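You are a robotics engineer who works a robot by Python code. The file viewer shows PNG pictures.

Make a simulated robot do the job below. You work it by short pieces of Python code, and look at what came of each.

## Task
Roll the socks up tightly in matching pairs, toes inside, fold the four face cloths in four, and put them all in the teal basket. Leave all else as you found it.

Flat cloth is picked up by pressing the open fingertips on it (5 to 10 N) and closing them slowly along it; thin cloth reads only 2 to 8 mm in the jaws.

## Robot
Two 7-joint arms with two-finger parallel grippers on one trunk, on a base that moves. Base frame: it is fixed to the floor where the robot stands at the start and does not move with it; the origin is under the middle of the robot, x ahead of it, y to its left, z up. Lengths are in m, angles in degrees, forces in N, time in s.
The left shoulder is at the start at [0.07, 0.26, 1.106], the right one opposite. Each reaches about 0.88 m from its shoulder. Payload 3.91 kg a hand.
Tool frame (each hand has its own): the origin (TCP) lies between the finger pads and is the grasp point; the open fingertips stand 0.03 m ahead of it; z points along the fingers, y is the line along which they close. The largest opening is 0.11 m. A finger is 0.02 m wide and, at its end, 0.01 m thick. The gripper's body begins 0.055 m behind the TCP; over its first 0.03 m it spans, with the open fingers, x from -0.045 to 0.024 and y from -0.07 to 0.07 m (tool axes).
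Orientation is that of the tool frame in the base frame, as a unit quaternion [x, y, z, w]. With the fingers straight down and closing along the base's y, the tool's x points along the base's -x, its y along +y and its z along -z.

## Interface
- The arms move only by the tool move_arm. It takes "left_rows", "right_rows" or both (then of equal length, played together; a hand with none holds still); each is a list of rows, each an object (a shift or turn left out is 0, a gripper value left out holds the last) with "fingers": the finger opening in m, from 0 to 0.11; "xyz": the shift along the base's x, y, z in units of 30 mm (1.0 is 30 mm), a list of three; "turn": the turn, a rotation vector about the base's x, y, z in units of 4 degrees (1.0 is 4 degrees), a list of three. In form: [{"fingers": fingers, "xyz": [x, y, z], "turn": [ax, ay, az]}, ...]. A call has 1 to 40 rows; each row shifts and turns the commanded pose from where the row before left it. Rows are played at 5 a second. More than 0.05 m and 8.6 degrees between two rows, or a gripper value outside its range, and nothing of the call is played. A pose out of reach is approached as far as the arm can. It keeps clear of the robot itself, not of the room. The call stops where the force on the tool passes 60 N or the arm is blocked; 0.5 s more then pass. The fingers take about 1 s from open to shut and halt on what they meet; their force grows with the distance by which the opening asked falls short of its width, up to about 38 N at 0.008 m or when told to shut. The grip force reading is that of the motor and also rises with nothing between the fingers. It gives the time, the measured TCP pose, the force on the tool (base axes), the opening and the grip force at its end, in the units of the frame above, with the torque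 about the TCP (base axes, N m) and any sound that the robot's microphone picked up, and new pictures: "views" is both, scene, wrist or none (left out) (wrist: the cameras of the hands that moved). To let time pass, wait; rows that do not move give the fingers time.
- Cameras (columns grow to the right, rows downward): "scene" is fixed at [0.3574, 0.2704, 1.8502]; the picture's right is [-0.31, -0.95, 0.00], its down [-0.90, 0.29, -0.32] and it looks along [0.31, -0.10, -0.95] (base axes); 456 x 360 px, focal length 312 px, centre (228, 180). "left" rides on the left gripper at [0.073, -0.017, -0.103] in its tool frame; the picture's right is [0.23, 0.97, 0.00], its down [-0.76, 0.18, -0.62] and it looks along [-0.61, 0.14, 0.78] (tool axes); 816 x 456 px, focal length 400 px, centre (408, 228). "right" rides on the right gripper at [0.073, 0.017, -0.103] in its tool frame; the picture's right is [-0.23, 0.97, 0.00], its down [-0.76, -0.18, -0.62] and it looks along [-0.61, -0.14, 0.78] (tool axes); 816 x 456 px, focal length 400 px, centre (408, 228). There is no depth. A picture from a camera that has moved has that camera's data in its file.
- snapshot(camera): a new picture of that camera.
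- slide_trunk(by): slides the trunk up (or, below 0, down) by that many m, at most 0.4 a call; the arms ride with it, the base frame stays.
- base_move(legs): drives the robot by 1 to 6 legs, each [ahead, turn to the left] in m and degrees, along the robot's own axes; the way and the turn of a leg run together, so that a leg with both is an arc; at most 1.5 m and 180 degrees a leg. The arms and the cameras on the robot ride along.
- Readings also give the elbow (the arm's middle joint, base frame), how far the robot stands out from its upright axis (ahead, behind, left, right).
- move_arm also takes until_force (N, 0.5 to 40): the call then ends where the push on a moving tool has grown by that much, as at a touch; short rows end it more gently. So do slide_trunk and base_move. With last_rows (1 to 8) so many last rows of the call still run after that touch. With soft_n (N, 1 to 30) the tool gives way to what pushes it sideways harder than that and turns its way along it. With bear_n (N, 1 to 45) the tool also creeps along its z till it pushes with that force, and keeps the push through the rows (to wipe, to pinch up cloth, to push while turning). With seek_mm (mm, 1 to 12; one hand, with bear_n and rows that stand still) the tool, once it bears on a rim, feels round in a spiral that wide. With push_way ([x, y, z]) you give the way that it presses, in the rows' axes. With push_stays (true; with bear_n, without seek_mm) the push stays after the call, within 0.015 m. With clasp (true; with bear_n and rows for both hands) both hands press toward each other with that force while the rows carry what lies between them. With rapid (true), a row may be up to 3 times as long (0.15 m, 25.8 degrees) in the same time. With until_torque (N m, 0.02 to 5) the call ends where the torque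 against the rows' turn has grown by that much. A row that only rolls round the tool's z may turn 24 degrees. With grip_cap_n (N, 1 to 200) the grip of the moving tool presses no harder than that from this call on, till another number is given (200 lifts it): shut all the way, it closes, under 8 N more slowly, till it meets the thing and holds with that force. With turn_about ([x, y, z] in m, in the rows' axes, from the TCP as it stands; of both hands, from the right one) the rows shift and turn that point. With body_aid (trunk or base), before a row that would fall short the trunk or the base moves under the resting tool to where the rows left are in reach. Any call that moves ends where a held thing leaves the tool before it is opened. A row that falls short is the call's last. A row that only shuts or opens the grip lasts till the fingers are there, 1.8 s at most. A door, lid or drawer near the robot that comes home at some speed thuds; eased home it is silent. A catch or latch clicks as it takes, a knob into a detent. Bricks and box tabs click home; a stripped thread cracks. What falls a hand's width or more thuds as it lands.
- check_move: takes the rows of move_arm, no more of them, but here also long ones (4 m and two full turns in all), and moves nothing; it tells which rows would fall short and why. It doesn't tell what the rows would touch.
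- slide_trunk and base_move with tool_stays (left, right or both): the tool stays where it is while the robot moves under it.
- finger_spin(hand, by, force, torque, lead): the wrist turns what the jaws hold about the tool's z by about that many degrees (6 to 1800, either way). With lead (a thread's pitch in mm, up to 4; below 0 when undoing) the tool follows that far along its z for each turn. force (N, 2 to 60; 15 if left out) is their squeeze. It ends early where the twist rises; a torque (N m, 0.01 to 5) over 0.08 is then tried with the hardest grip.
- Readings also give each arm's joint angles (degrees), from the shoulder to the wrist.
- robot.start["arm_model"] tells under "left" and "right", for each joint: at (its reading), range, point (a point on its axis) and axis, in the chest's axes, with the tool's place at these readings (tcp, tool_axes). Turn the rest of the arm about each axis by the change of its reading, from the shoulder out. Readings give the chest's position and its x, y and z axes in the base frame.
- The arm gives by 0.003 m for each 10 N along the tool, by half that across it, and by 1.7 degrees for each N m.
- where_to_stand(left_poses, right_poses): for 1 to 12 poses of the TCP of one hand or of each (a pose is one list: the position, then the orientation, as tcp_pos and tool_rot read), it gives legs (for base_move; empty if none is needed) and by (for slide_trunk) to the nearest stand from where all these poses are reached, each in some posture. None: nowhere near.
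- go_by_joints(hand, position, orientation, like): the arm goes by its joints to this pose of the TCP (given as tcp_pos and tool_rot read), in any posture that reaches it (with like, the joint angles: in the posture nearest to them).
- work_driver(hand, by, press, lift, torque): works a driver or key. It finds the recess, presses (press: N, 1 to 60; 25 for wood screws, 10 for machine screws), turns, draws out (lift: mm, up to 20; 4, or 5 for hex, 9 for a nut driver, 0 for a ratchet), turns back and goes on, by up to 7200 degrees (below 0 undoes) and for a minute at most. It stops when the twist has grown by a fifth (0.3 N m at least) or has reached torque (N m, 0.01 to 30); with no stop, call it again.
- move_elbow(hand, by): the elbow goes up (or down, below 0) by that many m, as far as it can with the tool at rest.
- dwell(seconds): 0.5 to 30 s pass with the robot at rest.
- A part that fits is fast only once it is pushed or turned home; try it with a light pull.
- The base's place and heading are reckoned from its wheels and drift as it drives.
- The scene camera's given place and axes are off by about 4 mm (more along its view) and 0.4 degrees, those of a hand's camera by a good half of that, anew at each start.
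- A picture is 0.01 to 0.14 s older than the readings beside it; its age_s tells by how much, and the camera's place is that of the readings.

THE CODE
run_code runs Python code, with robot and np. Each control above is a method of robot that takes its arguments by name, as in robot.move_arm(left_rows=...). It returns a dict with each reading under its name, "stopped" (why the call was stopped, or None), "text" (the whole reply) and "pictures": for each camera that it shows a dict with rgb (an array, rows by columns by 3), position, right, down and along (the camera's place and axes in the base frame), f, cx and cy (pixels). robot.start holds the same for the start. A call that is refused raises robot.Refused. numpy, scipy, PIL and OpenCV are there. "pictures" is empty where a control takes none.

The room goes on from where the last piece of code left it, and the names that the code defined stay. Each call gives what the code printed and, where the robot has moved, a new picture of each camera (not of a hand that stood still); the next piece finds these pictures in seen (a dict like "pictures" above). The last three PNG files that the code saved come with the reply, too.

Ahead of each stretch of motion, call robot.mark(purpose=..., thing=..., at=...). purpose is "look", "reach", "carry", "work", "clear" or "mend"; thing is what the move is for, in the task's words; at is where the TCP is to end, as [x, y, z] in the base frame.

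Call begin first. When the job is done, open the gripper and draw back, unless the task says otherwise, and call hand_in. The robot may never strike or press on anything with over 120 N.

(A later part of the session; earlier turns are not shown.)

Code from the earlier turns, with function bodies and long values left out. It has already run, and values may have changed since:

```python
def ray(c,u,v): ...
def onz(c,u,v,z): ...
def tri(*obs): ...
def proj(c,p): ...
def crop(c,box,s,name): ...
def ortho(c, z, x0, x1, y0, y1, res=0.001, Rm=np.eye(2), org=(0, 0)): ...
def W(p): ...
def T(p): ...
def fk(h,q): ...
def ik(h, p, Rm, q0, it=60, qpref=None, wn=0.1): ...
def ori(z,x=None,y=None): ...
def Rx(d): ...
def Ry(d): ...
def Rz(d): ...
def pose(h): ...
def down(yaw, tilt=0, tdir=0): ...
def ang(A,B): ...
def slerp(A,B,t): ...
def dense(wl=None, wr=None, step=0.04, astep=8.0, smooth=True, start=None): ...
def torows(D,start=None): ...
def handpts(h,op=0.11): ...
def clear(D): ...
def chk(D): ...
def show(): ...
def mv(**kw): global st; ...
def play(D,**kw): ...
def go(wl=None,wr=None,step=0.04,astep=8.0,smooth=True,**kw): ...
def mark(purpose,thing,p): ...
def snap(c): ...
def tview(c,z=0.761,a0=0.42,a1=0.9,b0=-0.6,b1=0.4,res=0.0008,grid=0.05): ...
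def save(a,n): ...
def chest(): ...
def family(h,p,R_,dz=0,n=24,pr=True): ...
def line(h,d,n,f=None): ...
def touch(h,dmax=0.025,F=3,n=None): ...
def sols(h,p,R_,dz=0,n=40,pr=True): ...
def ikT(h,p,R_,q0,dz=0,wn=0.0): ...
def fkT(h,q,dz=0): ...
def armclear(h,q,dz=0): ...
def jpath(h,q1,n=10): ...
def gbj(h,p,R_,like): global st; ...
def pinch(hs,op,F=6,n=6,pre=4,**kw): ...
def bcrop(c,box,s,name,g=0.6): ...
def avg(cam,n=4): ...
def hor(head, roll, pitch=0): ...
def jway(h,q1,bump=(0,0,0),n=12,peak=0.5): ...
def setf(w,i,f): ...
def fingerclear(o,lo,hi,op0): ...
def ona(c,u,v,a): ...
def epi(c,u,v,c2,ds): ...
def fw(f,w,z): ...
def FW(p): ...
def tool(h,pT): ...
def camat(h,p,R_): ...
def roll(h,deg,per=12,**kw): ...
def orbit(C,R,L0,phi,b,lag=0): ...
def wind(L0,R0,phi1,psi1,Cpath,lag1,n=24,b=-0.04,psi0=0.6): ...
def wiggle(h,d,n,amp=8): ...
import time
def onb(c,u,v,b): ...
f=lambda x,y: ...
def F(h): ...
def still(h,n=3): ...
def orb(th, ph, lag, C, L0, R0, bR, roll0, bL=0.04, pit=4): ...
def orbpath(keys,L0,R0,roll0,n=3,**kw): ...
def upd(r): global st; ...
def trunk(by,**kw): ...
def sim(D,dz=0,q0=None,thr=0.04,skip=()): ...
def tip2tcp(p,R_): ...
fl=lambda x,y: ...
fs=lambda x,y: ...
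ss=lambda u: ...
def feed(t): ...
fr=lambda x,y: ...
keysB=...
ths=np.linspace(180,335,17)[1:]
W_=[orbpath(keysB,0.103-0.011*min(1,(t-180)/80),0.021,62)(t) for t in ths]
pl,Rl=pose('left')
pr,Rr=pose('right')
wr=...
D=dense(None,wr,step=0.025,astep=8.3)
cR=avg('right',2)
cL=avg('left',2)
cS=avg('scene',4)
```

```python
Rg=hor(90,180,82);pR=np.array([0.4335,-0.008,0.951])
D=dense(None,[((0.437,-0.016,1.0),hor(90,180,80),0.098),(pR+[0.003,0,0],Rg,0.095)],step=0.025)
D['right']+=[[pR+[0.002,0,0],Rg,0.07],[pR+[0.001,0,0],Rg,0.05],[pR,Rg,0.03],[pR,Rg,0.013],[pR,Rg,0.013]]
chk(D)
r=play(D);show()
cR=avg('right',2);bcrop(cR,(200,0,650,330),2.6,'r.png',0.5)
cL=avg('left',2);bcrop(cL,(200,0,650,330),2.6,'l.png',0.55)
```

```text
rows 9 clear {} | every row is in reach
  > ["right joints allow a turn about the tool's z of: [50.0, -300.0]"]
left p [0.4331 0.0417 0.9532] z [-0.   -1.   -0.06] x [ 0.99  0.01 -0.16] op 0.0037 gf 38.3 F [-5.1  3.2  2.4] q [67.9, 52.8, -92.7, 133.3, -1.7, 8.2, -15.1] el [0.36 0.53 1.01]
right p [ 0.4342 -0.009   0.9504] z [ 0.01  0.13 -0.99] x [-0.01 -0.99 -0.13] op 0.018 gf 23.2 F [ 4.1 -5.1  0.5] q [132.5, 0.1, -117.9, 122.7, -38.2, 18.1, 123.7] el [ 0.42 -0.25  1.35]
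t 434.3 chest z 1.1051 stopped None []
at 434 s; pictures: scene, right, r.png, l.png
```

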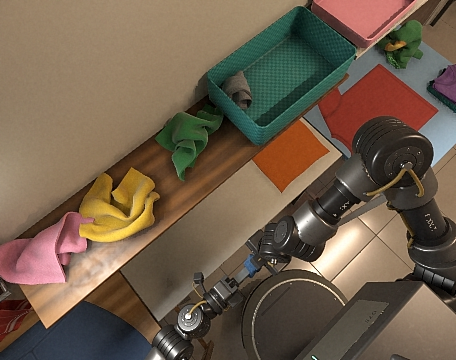

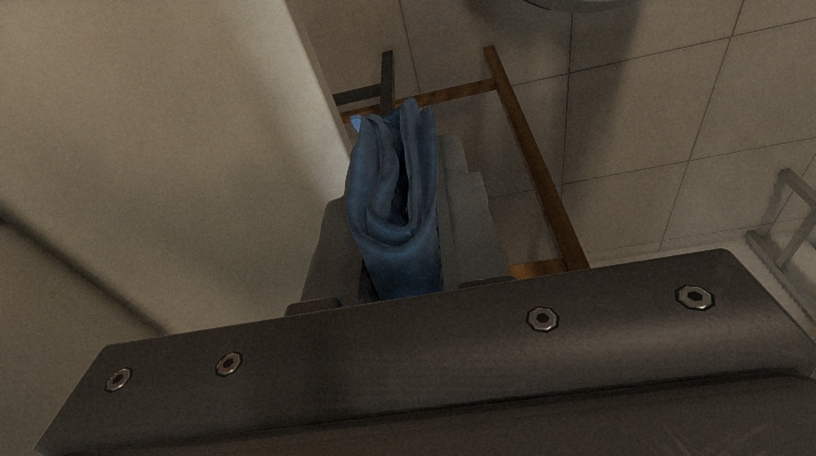

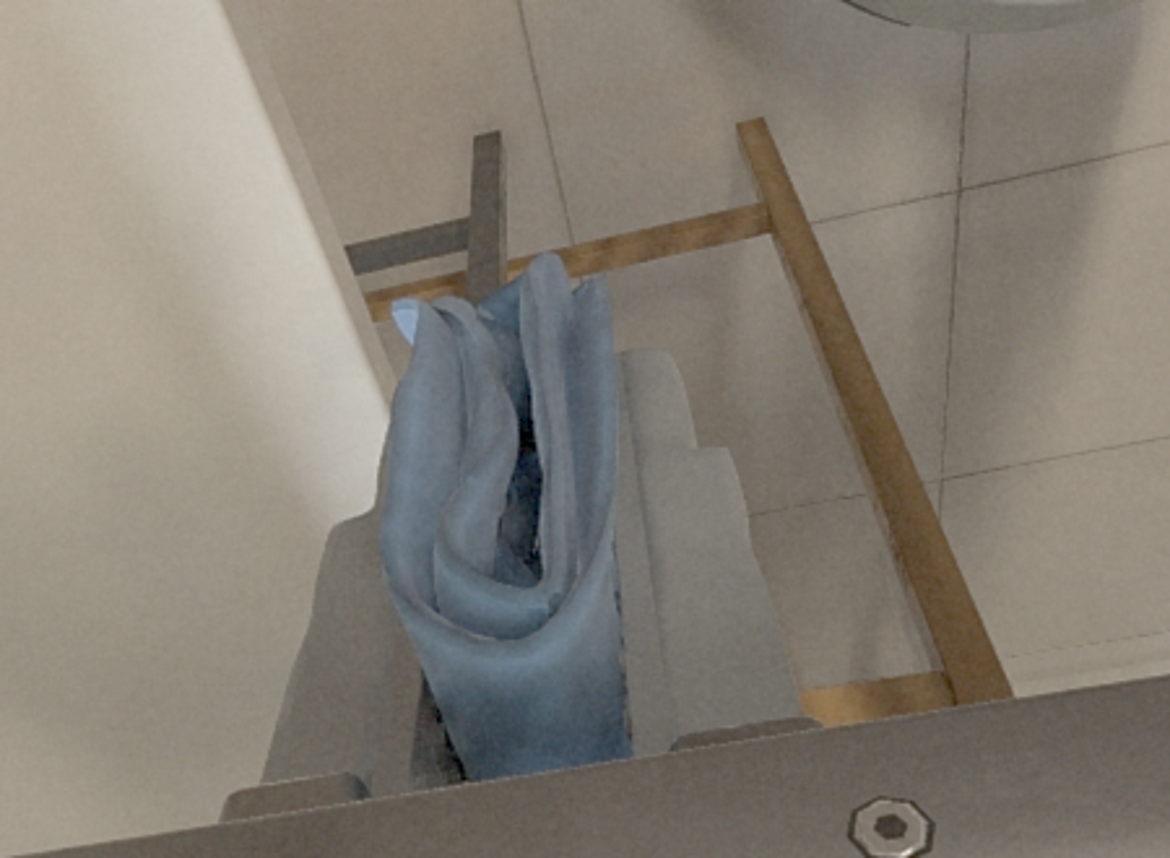

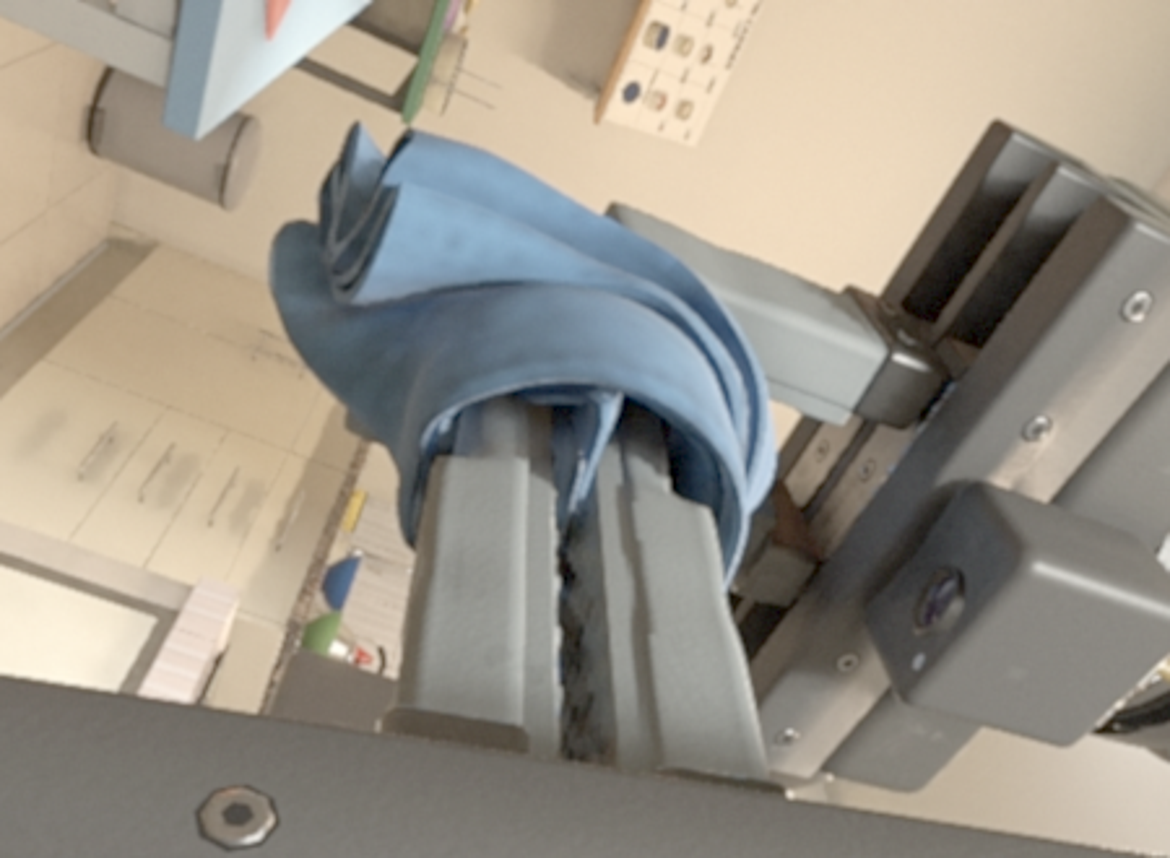

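```python
pl,Rl=pose('left');zd=Rl[:,2];p0=pl+[-0.002,0,0]
mark('clear','blue sock roll',pl-0.07*zd)
D={'left':[[p0-0.002*zd,Rl,0.016],[p0-0.003*zd,Rl@Rz(-3),0.016],[p0-0.004*zd,Rl@Rz(-7),0.011],[p0-0.008*zd,Rl@Rz(-11),0.011],[p0-0.013*zd,Rl@Rz(-15),0.011],[p0-0.018*zd,Rl@Rz(-18),0.011],[p0-0.018*zd,Rl@Rz(-18),0.011],[p0-0.018*zd,Rl@Rz(-18),0.011]]}
r=play(D);show()
cL=avg('left',2);bcrop(cL,(250,20,600,330),3,'l.png',0.55)
```

```text
> ["left joints allow a turn about the tool's z of: [170.0, -170.0]"]
left p [0.4321 0.058  0.9544] z [ 0.   -1.   -0.06] x [ 0.89  0.03 -0.46] op 0.0109 gf 0.1 F [-1.  -2.4  0.9] q [68.9, 55.7, -94.0, 133.9, -1.0, 10.2, 2.6] el [0.35 0.54 1.02]
right p [ 0.4329 -0.0075  0.9509] z [ 0.    0.13 -0.99] x [-0.   -0.99 -0.13] op 0.0156 gf 13.8 F [0.3 0.1 0.1] q [132.5, 0.1, -117.8, 122.6, -38.0, 18.3, 123.5] el [ 0.42 -0.24  1.35]
t 436.1 chest z 1.105 stopped None []
at 436 s; pictures: scene, left, l.png
```

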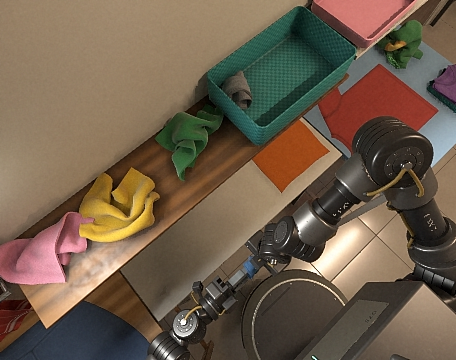

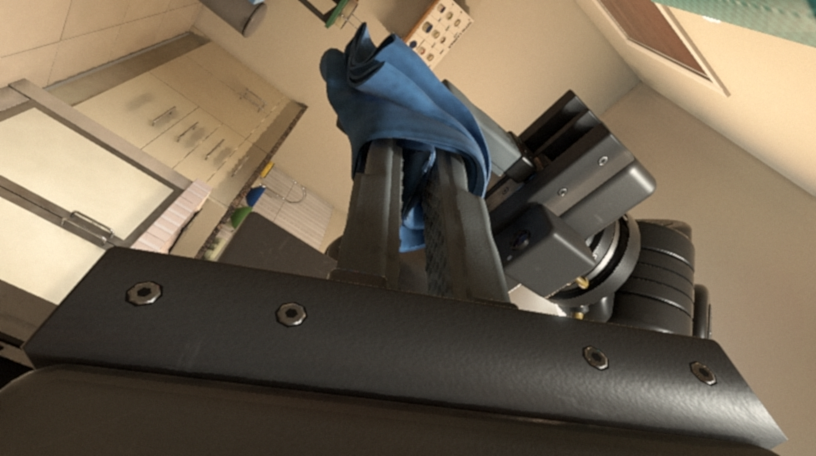

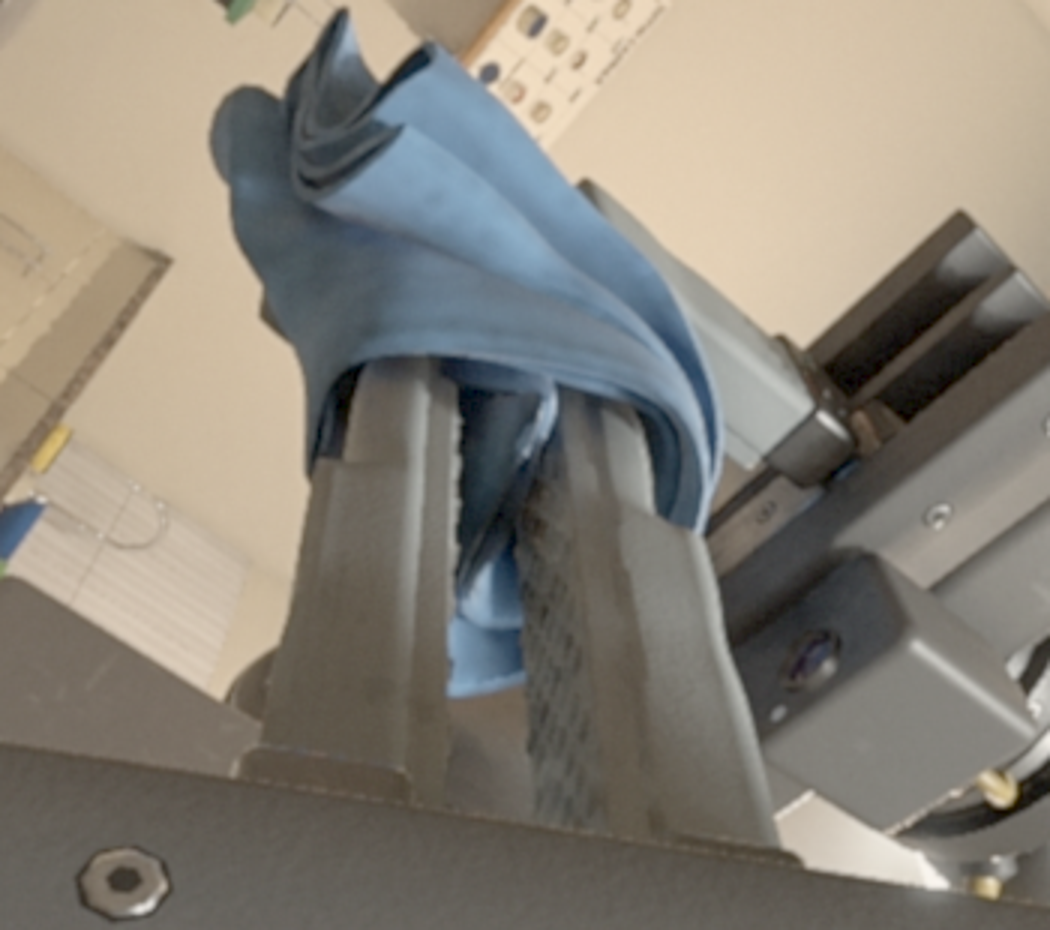

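```python
pl,Rl=pose('left');zd=Rl[:,2]
D={'left':[[pl-0.005*zd,Rl@Rz(-3),0.014],[pl-0.011*zd,Rl@Rz(-6),0.014],[pl-0.018*zd,Rl@Rz(-9),0.014],[pl-0.028*zd,Rl@Rz(-12),0.015],[pl-0.045*zd,Rl@Rz(-15),0.016],[pl-0.07*zd,Rl@Rz(-18),0.02]]}
pr,Rr=pose('right');D['right']=[[pr,Rr,None]]*5+[[pr,Rr,0.021]]
r=play(D);show()
cL=avg('left',2);bcrop(cL,(280,0,600,260),3.6,'l.png',0.55)
cR=avg('right',2);bcrop(cR,(280,50,560,320),3.2,'r.png',0.5)
```

```text
> ["left joints allow a turn about the tool's z of: [190.0, -150.0]", "right joints allow a turn about the tool's z of: [50.0, -300.0]"]
left p [0.4316 0.1278 0.9592] z [ 0.   -1.   -0.06] x [ 0.7   0.05 -0.71] op 0.0201 gf 0.1 F [-0.8 -1.6  1.1] q [69.0, 67.4, -92.6, 133.0, -2.6, 23.0, 20.7] el [0.29 0.59 1.04]
right p [ 0.4335 -0.0078  0.9506] z [-0.    0.14 -0.99] x [-0.   -0.99 -0.14] op 0.0211 gf 2.3 F [-0.2 -0.6 -0.1] q [132.4, 0.1, -117.8, 122.5, -38.0, 18.3, 123.4] el [ 0.42 -0.25  1.35]
t 438.0 chest z 1.105 stopped None []
at 438 s; pictures: scene, right, left, l.png, r.png
```

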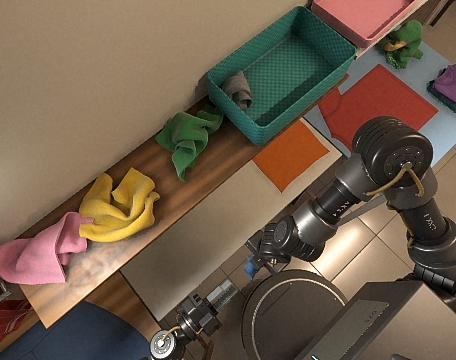

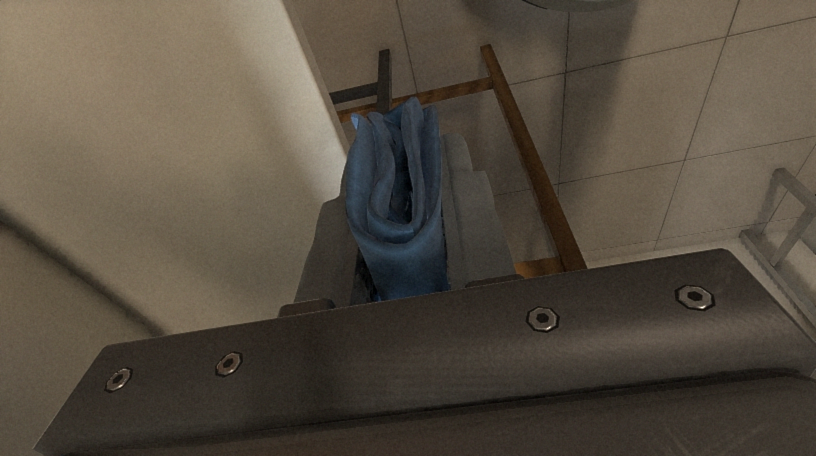

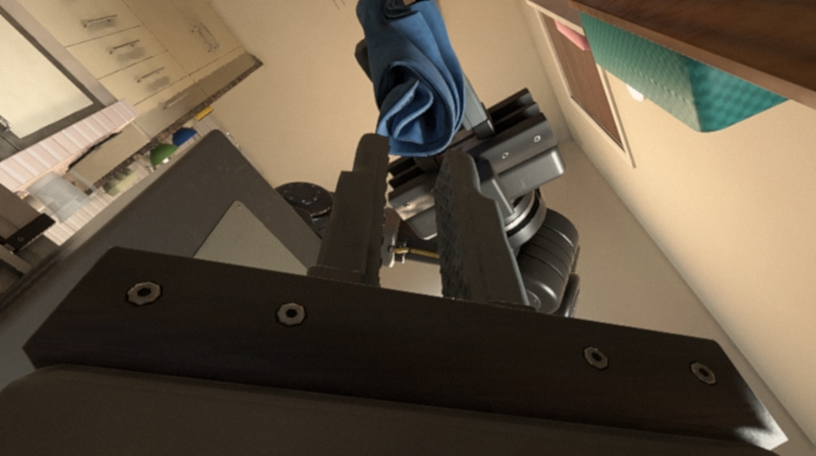

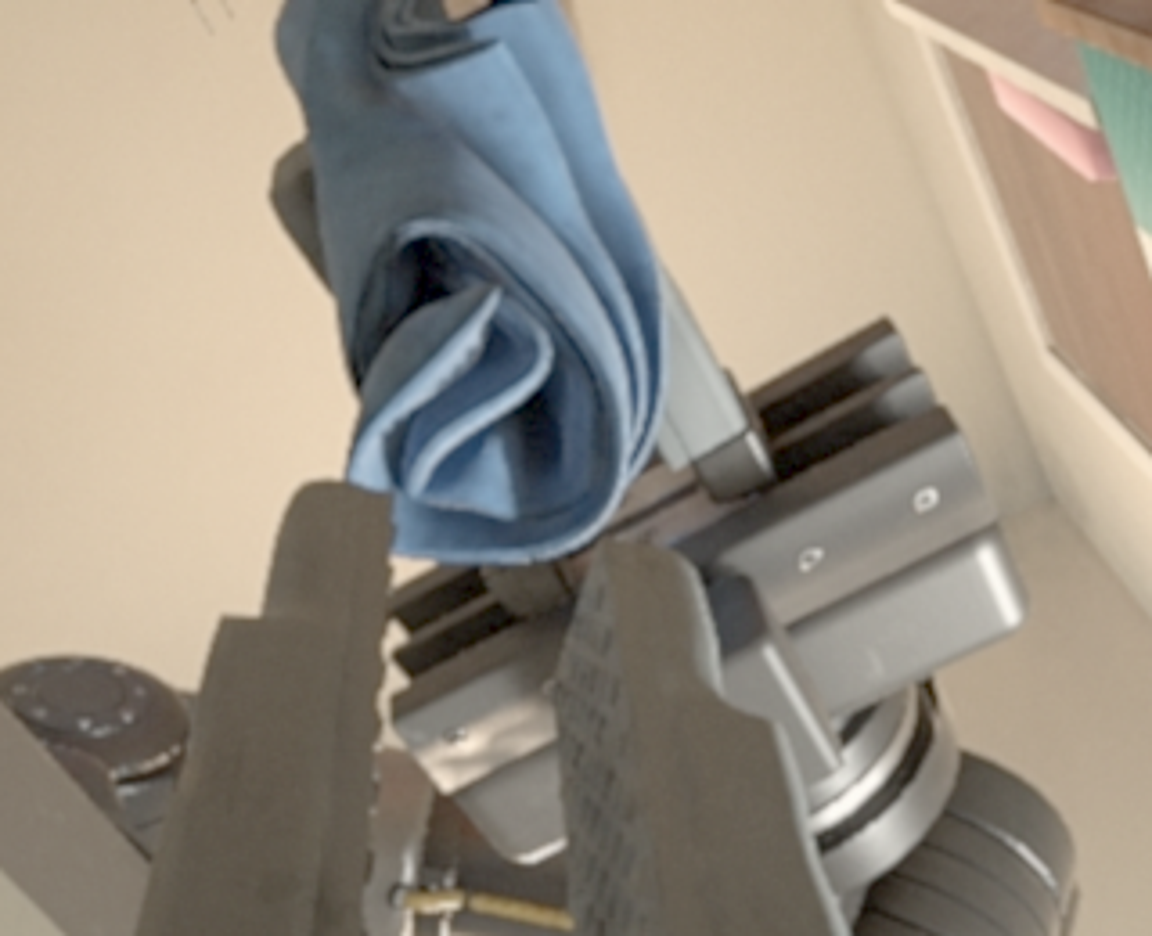

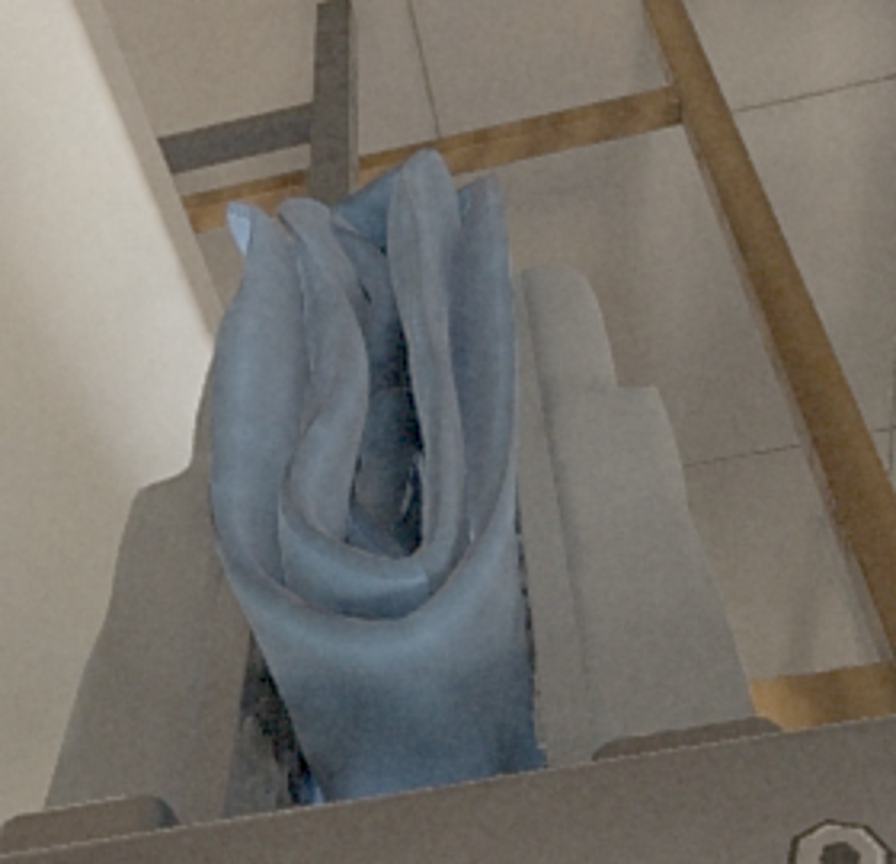

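```python
mark('carry','blue sock roll',(0.765,-0.31,1.145))
trunk(0.25)
pr,Rr=pose('right');Rf=Rz(-10)@Ry(8)@Rx(44)@Rz(-90)@Rr
wr=[((0.52,-0.12,1.275),slerp(Rr,Rf,0.4)),((0.70,-0.30,1.285),Rf),((0.762,-0.335,1.25),Rf),((0.765,-0.333,1.185),Rf)]
D2=dense(None,wr+[((0.765,-0.305,1.143),Rf)],step=0.02);chk(D2);sim(D2,skip=('shelf',))
```

```text
> ['trunk travel left (down, up): [-0.865, 0.075]']
rows 31 clear {('right', 'shelf'): (0.028, 30), ('right', 'bFront'): (0.02, 30)} | every row is in reach
right q [ 100.   34. -125.   56.  -27.   53.  157.] el [ 0.46 -0.46  1.4 ] err 0.0 margin 8 {'wall': (0.035, 27), 'bFront': (0.02, 30), 'bBack': (0.038, 30)}
at 442 s; pictures: scene, right, left
```

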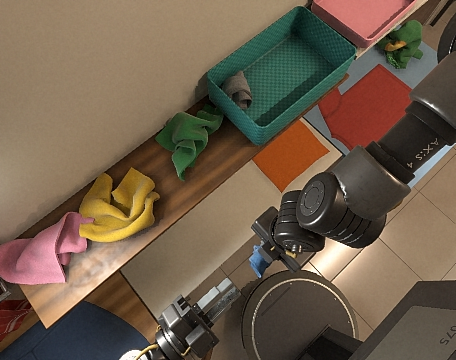

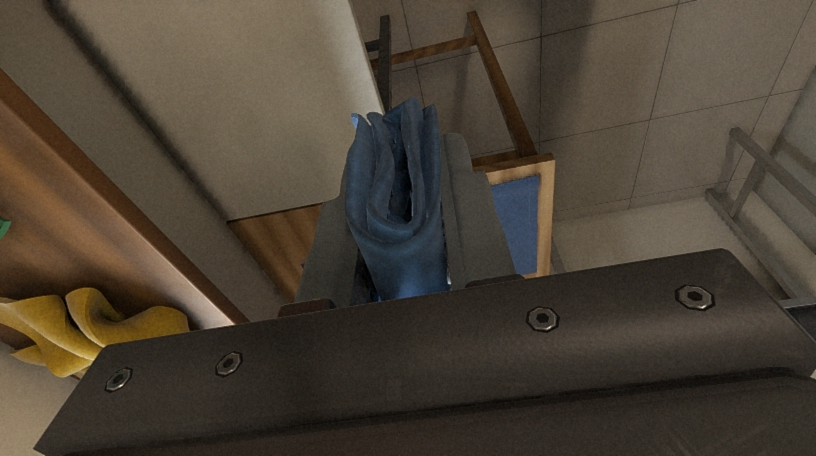

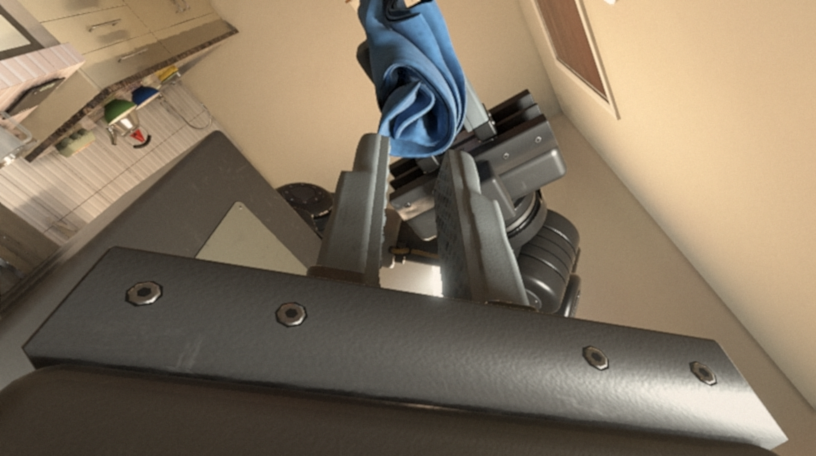

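```python
r=go(None,wr,step=0.035)
pr,_=pose('right');tgt=np.array([0.762,-0.305,1.145])
r=mv(right_rows=line('right',tgt-pr,10),until_force=3);show()
cS=avg('scene',4);bcrop(cS,(195,10,335,150),7,'s.png',0.6)
cR=avg('right',2);bcrop(cR,(200,0,700,320),2.2,'r.png',0.45)
```

```text
> ["right joints allow a turn about the tool's z of: [60.0, -350.0]"]
  > ["right joints allow a turn about the tool's z of: [70.0, -350.0]"]
left p [0.4316 0.1279 1.2086] z [ 0.   -1.   -0.06] x [ 0.7   0.05 -0.71] op 0.0201 gf 0.0 F [-0.8 -1.8  1.2] q [70.0, 67.4, -94.2, 132.9, -1.9, 23.0, 20.6] el [0.29 0.59 1.29]
right p [ 0.7619 -0.305   1.1455] z [ 0.16  0.67 -0.72] x [-0.96  0.27  0.04] op 0.0211 gf 1.3 F [ 0.2 -0.8  0. ] q [97.8, 34.9, -115.6, 54.4, -40.1, 50.0, 148.1] el [ 0.45 -0.46  1.39]
t 448.2 chest z 1.3549 stopped None []
at 448 s; pictures: scene, right, s.png, r.png
```

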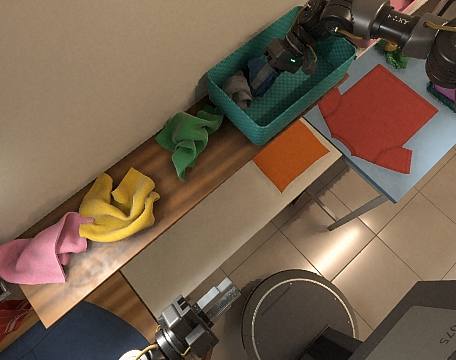

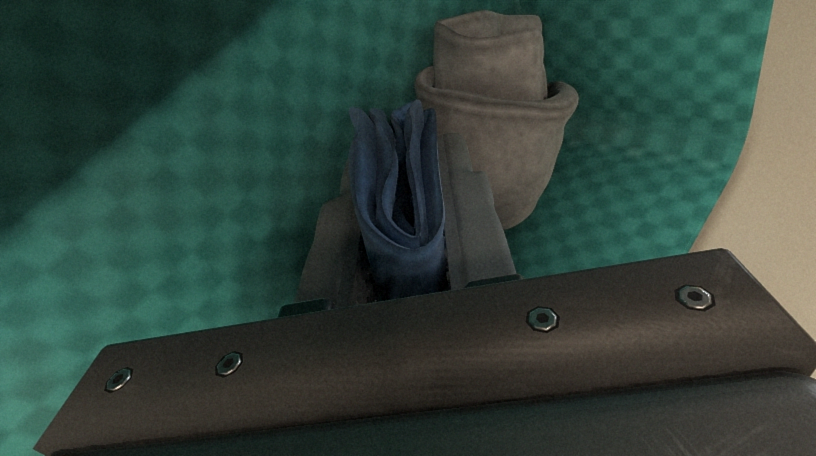

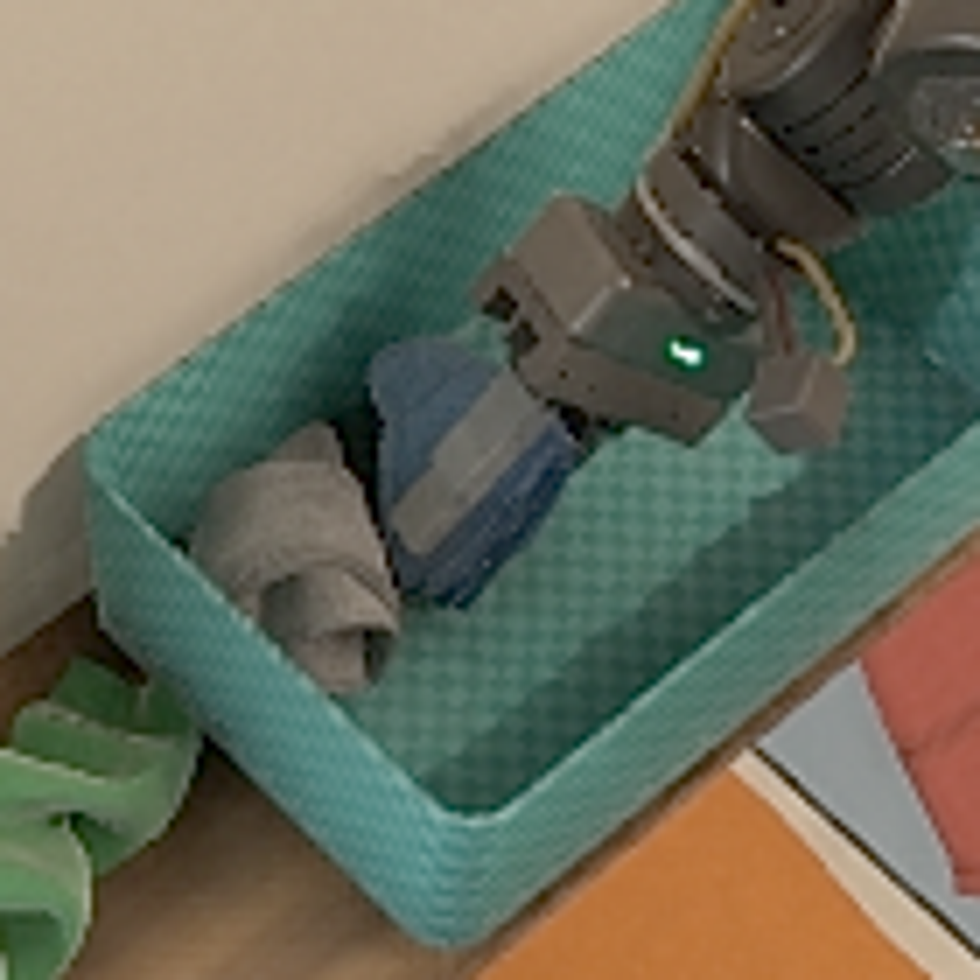

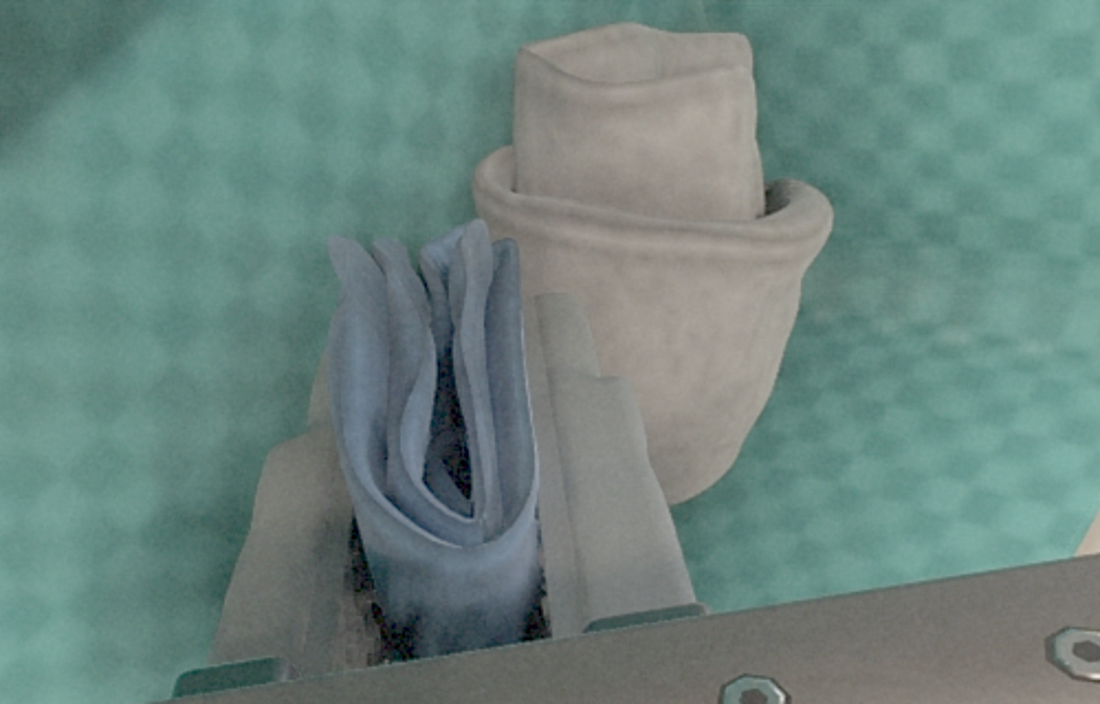

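```python
pr,Rr=pose('right');d=Rr[:,2];y=Rr[:,1]*np.sign(Rr[2,1]);p0=pr+[0.001,0.008,-0.002]
P=[(p0,None),(p0+0.005*y-0.002*d,0.032),(p0+0.009*y-0.008*d,0.042),(p0+0.010*y-0.018*d,0.053),(p0+0.009*y-0.031*d,0.062),(p0+0.008*y-0.048*d,0.066),(p0+0.008*y-0.07*d,0.066),(p0+0.015*y-0.10*d,0.066),(p0+0.035*y-0.125*d+[-0.01,0,0],0.066)]
mark('clear','blue sock roll',P[-1][0])
D={'right':[[p,Rr,f_] for p,f_ in P]};chk(D)
r=play(D);show()
time.sleep(1.5)
cS=avg('scene',6);bcrop(cS,(195,10,335,150),7,'s.png',0.6)
cR=avg('right',3);bcrop(cR,(230,0,580,280),3.3,'r.png',0.45)
```

```text
rows 9 clear {('right', 'shelf'): (0.028, 0), ('right', 'bFront'): (0.019, 0)} | every row is in reach
  > ["right joints allow a turn about the tool's z of: [60.0, -340.0]"]
left p [0.432  0.1278 1.2085] z [ 0.   -1.   -0.06] x [ 0.7   0.05 -0.71] op 0.0201 gf 0.0 F [-1.  -2.   0.6] q [70.0, 67.4, -94.1, 132.9, -1.9, 23.0, 20.6] el [0.29 0.59 1.29]
right p [ 0.7412 -0.3563  1.2582] z [ 0.16  0.67 -0.73] x [-0.96  0.27  0.04] op 0.0656 gf 0.1 F [ 0.2 -0.4  0.1] q [111.6, 38.0, -120.8, 54.1, -51.1, 59.3, 143.6] el [ 0.43 -0.48  1.46]
t 450.9 chest z 1.3549 stopped None []
at 451 s; pictures: scene, right, s.png, r.png
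```

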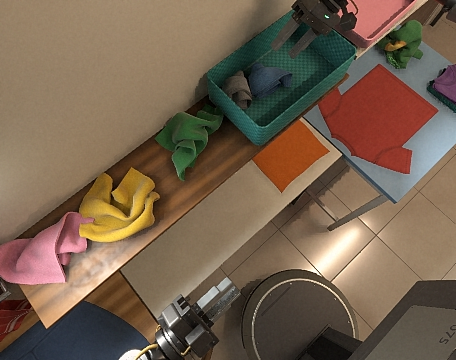

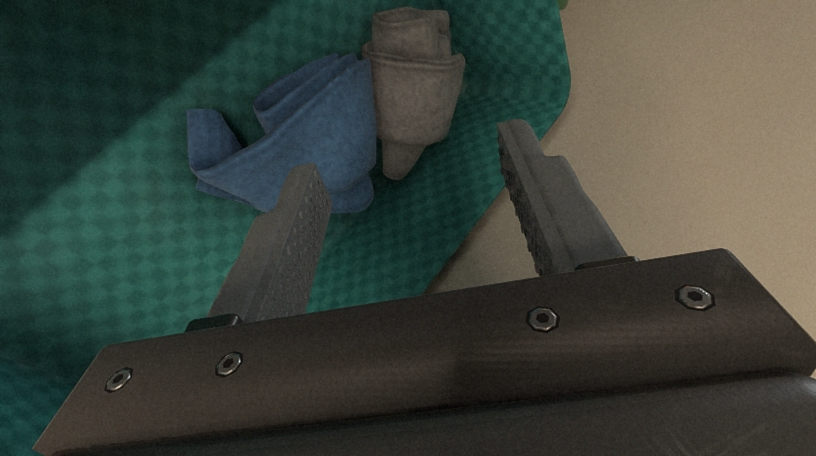

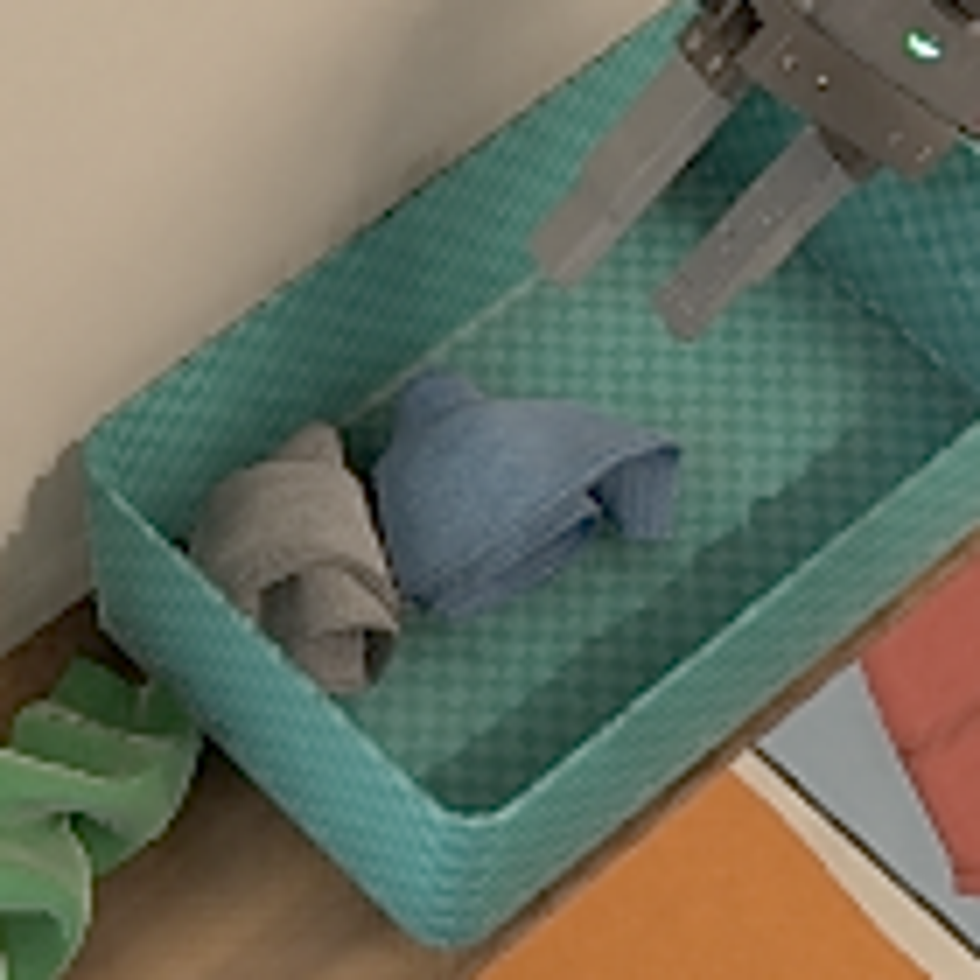

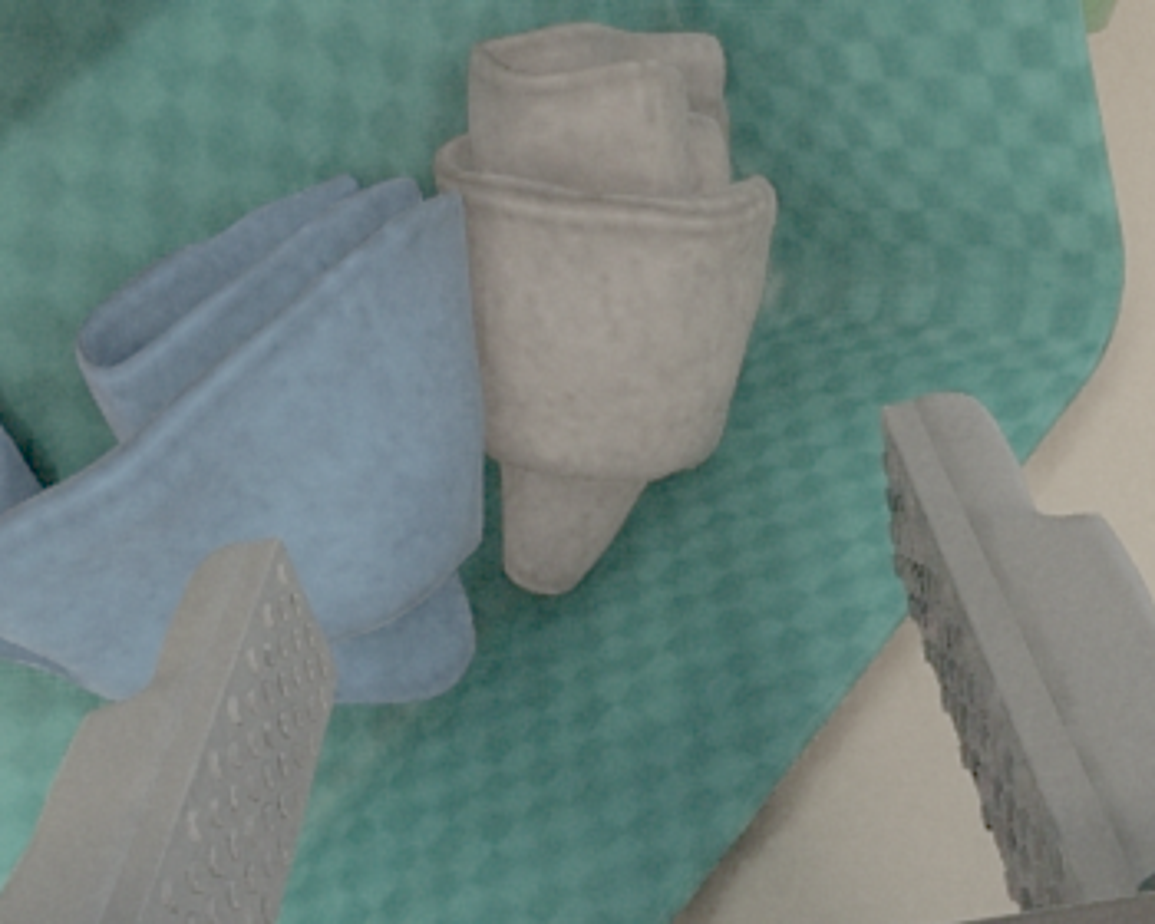

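```python
a=tview(cR,1.125,0.66,0.88,-0.45,-0.16,0.00028,0.02);save((255*(a/255.)**0.55).astype(np.uint8),'r.png')
a=tview(cS,1.13,0.66,0.88,-0.45,-0.16,0.00028,0.02);save((255*(a/255.)**0.6).astype(np.uint8),'s.png')
bcrop(cR,(160,30,420,240),4.5,'r2.png',0.45)
fs=lambda x,y:(195+x/7,10+y/7)
for n,u1,u2 in [('flap top',fs(680,450),(190,168)),('flap end a',fs(668,540),(187,110)),('flap end b',fs(625,535),(218,112)),('inner fold',fs(600,515),(254,107)),('+b fold',fs(412,600),(369,60)),('inner +b',fs(445,615),(336,54)),('core',fs(425,372),(362,212))]:
    p,e=tri((cS,*u1),(cR,*u2));print(n,T(p).round(3),e)
```

```text
flap top [ 0.728 -0.387  1.137] [0.0029, 0.0029]
flap end a [ 0.711 -0.366  1.119] [0.001, 0.001]
flap end b [ 0.723 -0.355  1.118] [0.0023, 0.0023]
inner fold [ 0.728 -0.343  1.136] [0.0028, 0.0028]
+b fold [ 0.754 -0.266  1.129] [0.0004, 0.0004]
inner +b [ 0.743 -0.277  1.117] [0.0022, 0.0022]
core [ 0.821 -0.335  1.139] [0.0013, 0.0013]
at 451 s; pictures: r.png, s.png, r2.png
```

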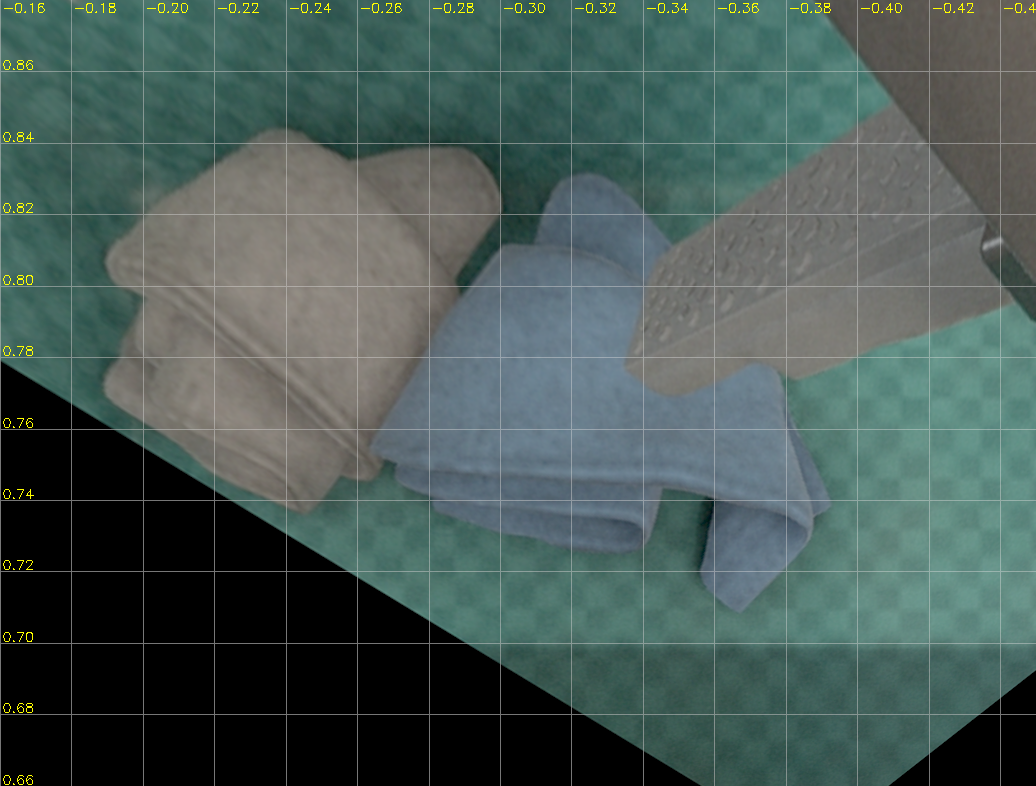

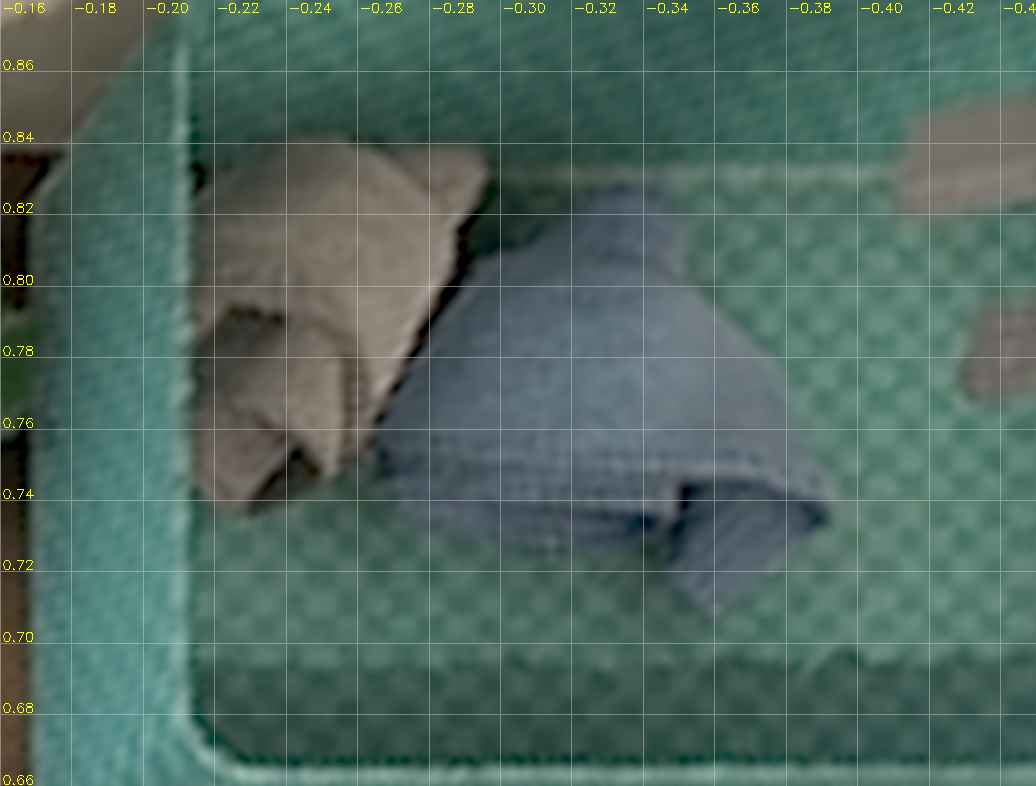

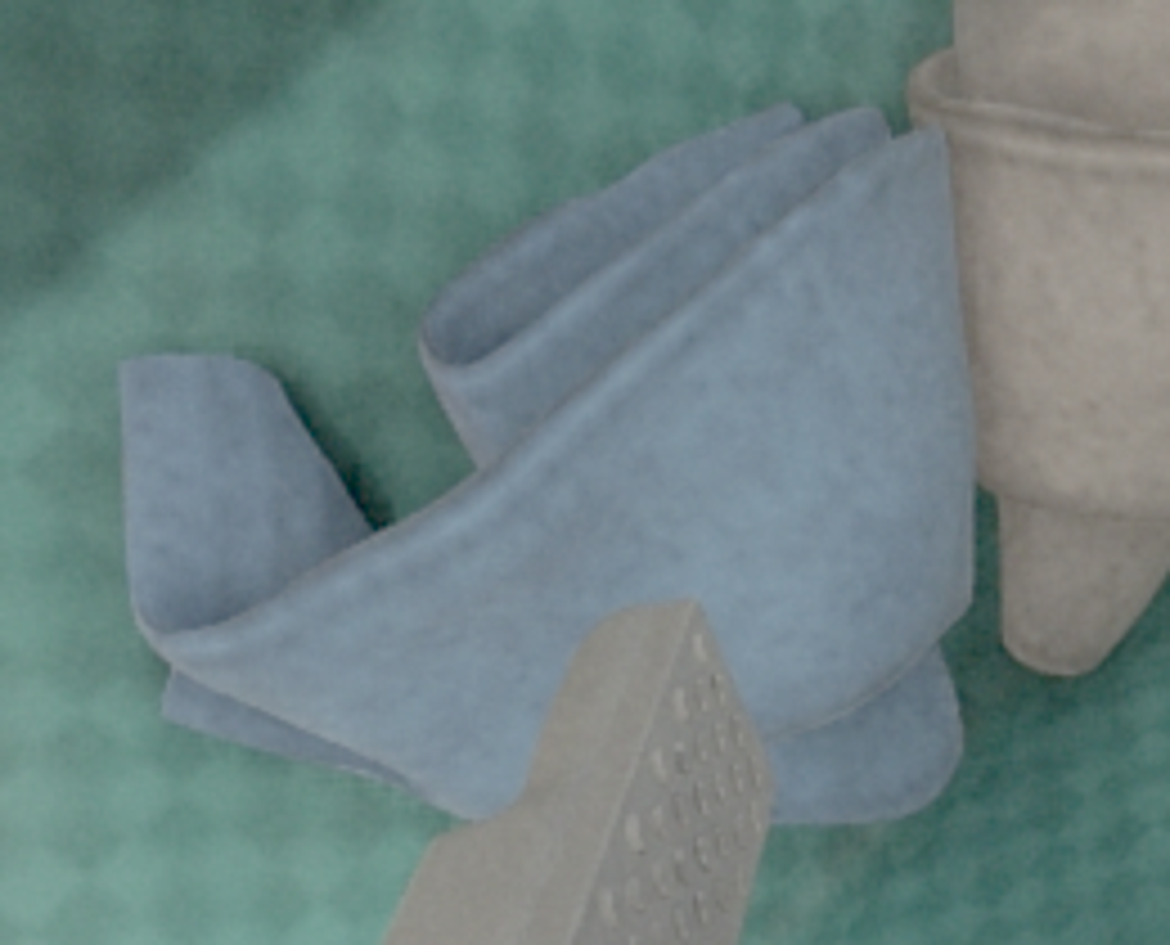

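```python
def bk(tilt,yaw=0,lean=8): return Rz(yaw)@Rx(tilt)@ori((np.sin(np.radians(lean)),0,-np.cos(np.radians(lean))),x=(-1,0,0))
def lowtip(p,R_,op):   # TCP so that the inner tip corner of the -b finger is at p
    y=R_[:,1]*np.sign(R_[1,1]);return np.array(p)-0.03*R_[:,2]+op/2*y
S=[((0.765,-0.40,1.16),22),((0.765,-0.398,1.118),20),((0.767,-0.388,1.114),13),((0.771,-0.378,1.113),8),((0.773,-0.376,1.112),0)]
wr=[(lowtip(p,bk(t),0.108),bk(t),0.108) for p,t in S]
for p_,R_,_ in wr:y=R_[:,1]*np.sign(R_[1,1]);print(p_.round(3),'+b tip',(p_+0.03*R_[:,2]+0.054*y).round(3))
D=dense(None,wr,step=0.015,astep=5);chk(D);sim(D,skip=('shelf',))
```

```text
[ 0.761 -0.361  1.208] +b tip [ 0.765 -0.3    1.2  ]
[ 0.761 -0.357  1.164] +b tip [ 0.765 -0.297  1.155]
[ 0.763 -0.342  1.155] +b tip [ 0.767 -0.283  1.138]
[ 0.767 -0.329  1.15 ] +b tip [ 0.771 -0.271  1.128]
[ 0.769 -0.322  1.142] +b tip [ 0.773 -0.268  1.112]
rows 13 clear {('right', 'bFront'): (0.021, 12)} | every row is in reach
right q [ 110.   16. -141.   56.  -54.   35.  136.] el [ 0.49 -0.36  1.46] err 0.0 margin 6 {'bFront': (0.021, 12), 'bBack': (0.036, 12)}
at 451 s; pictures: scene
```

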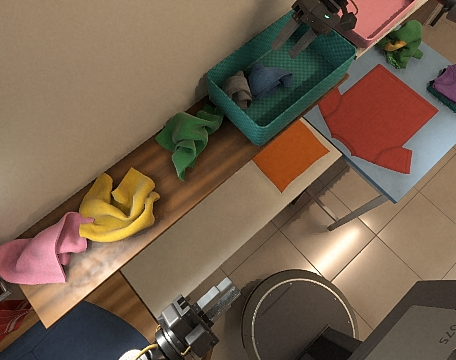

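```python
mark('mend','blue sock roll',wr[-1][0])
r=play(D);show()
cR=avg('right',2);bcrop(cR,(100,0,750,320),1.9,'r.png',0.45)
```

```text
> ["right joints allow a turn about the tool's z of: [60.0, -310.0]"]
left p [0.4314 0.1275 1.2092] z [ 0.   -1.   -0.07] x [ 0.71  0.05 -0.71] op 0.0201 gf 0.0 F [-1.1 -2.   1.3] q [70.1, 67.4, -94.1, 132.9, -2.0, 23.1, 20.7] el [0.29 0.59 1.29]
right p [ 0.7683 -0.3228  1.1423] z [ 0.15  0.   -0.99] x [-0.99  0.   -0.15] op 0.1078 gf 0.0 F [ 0.4 -0.3  2.8] q [105.0, 17.8, -125.8, 49.6, -66.8, 26.4, 125.5] el [ 0.49 -0.36  1.43]
t 454.2 chest z 1.3546 stopped None []
at 454 s; pictures: scene, right, r.png
```

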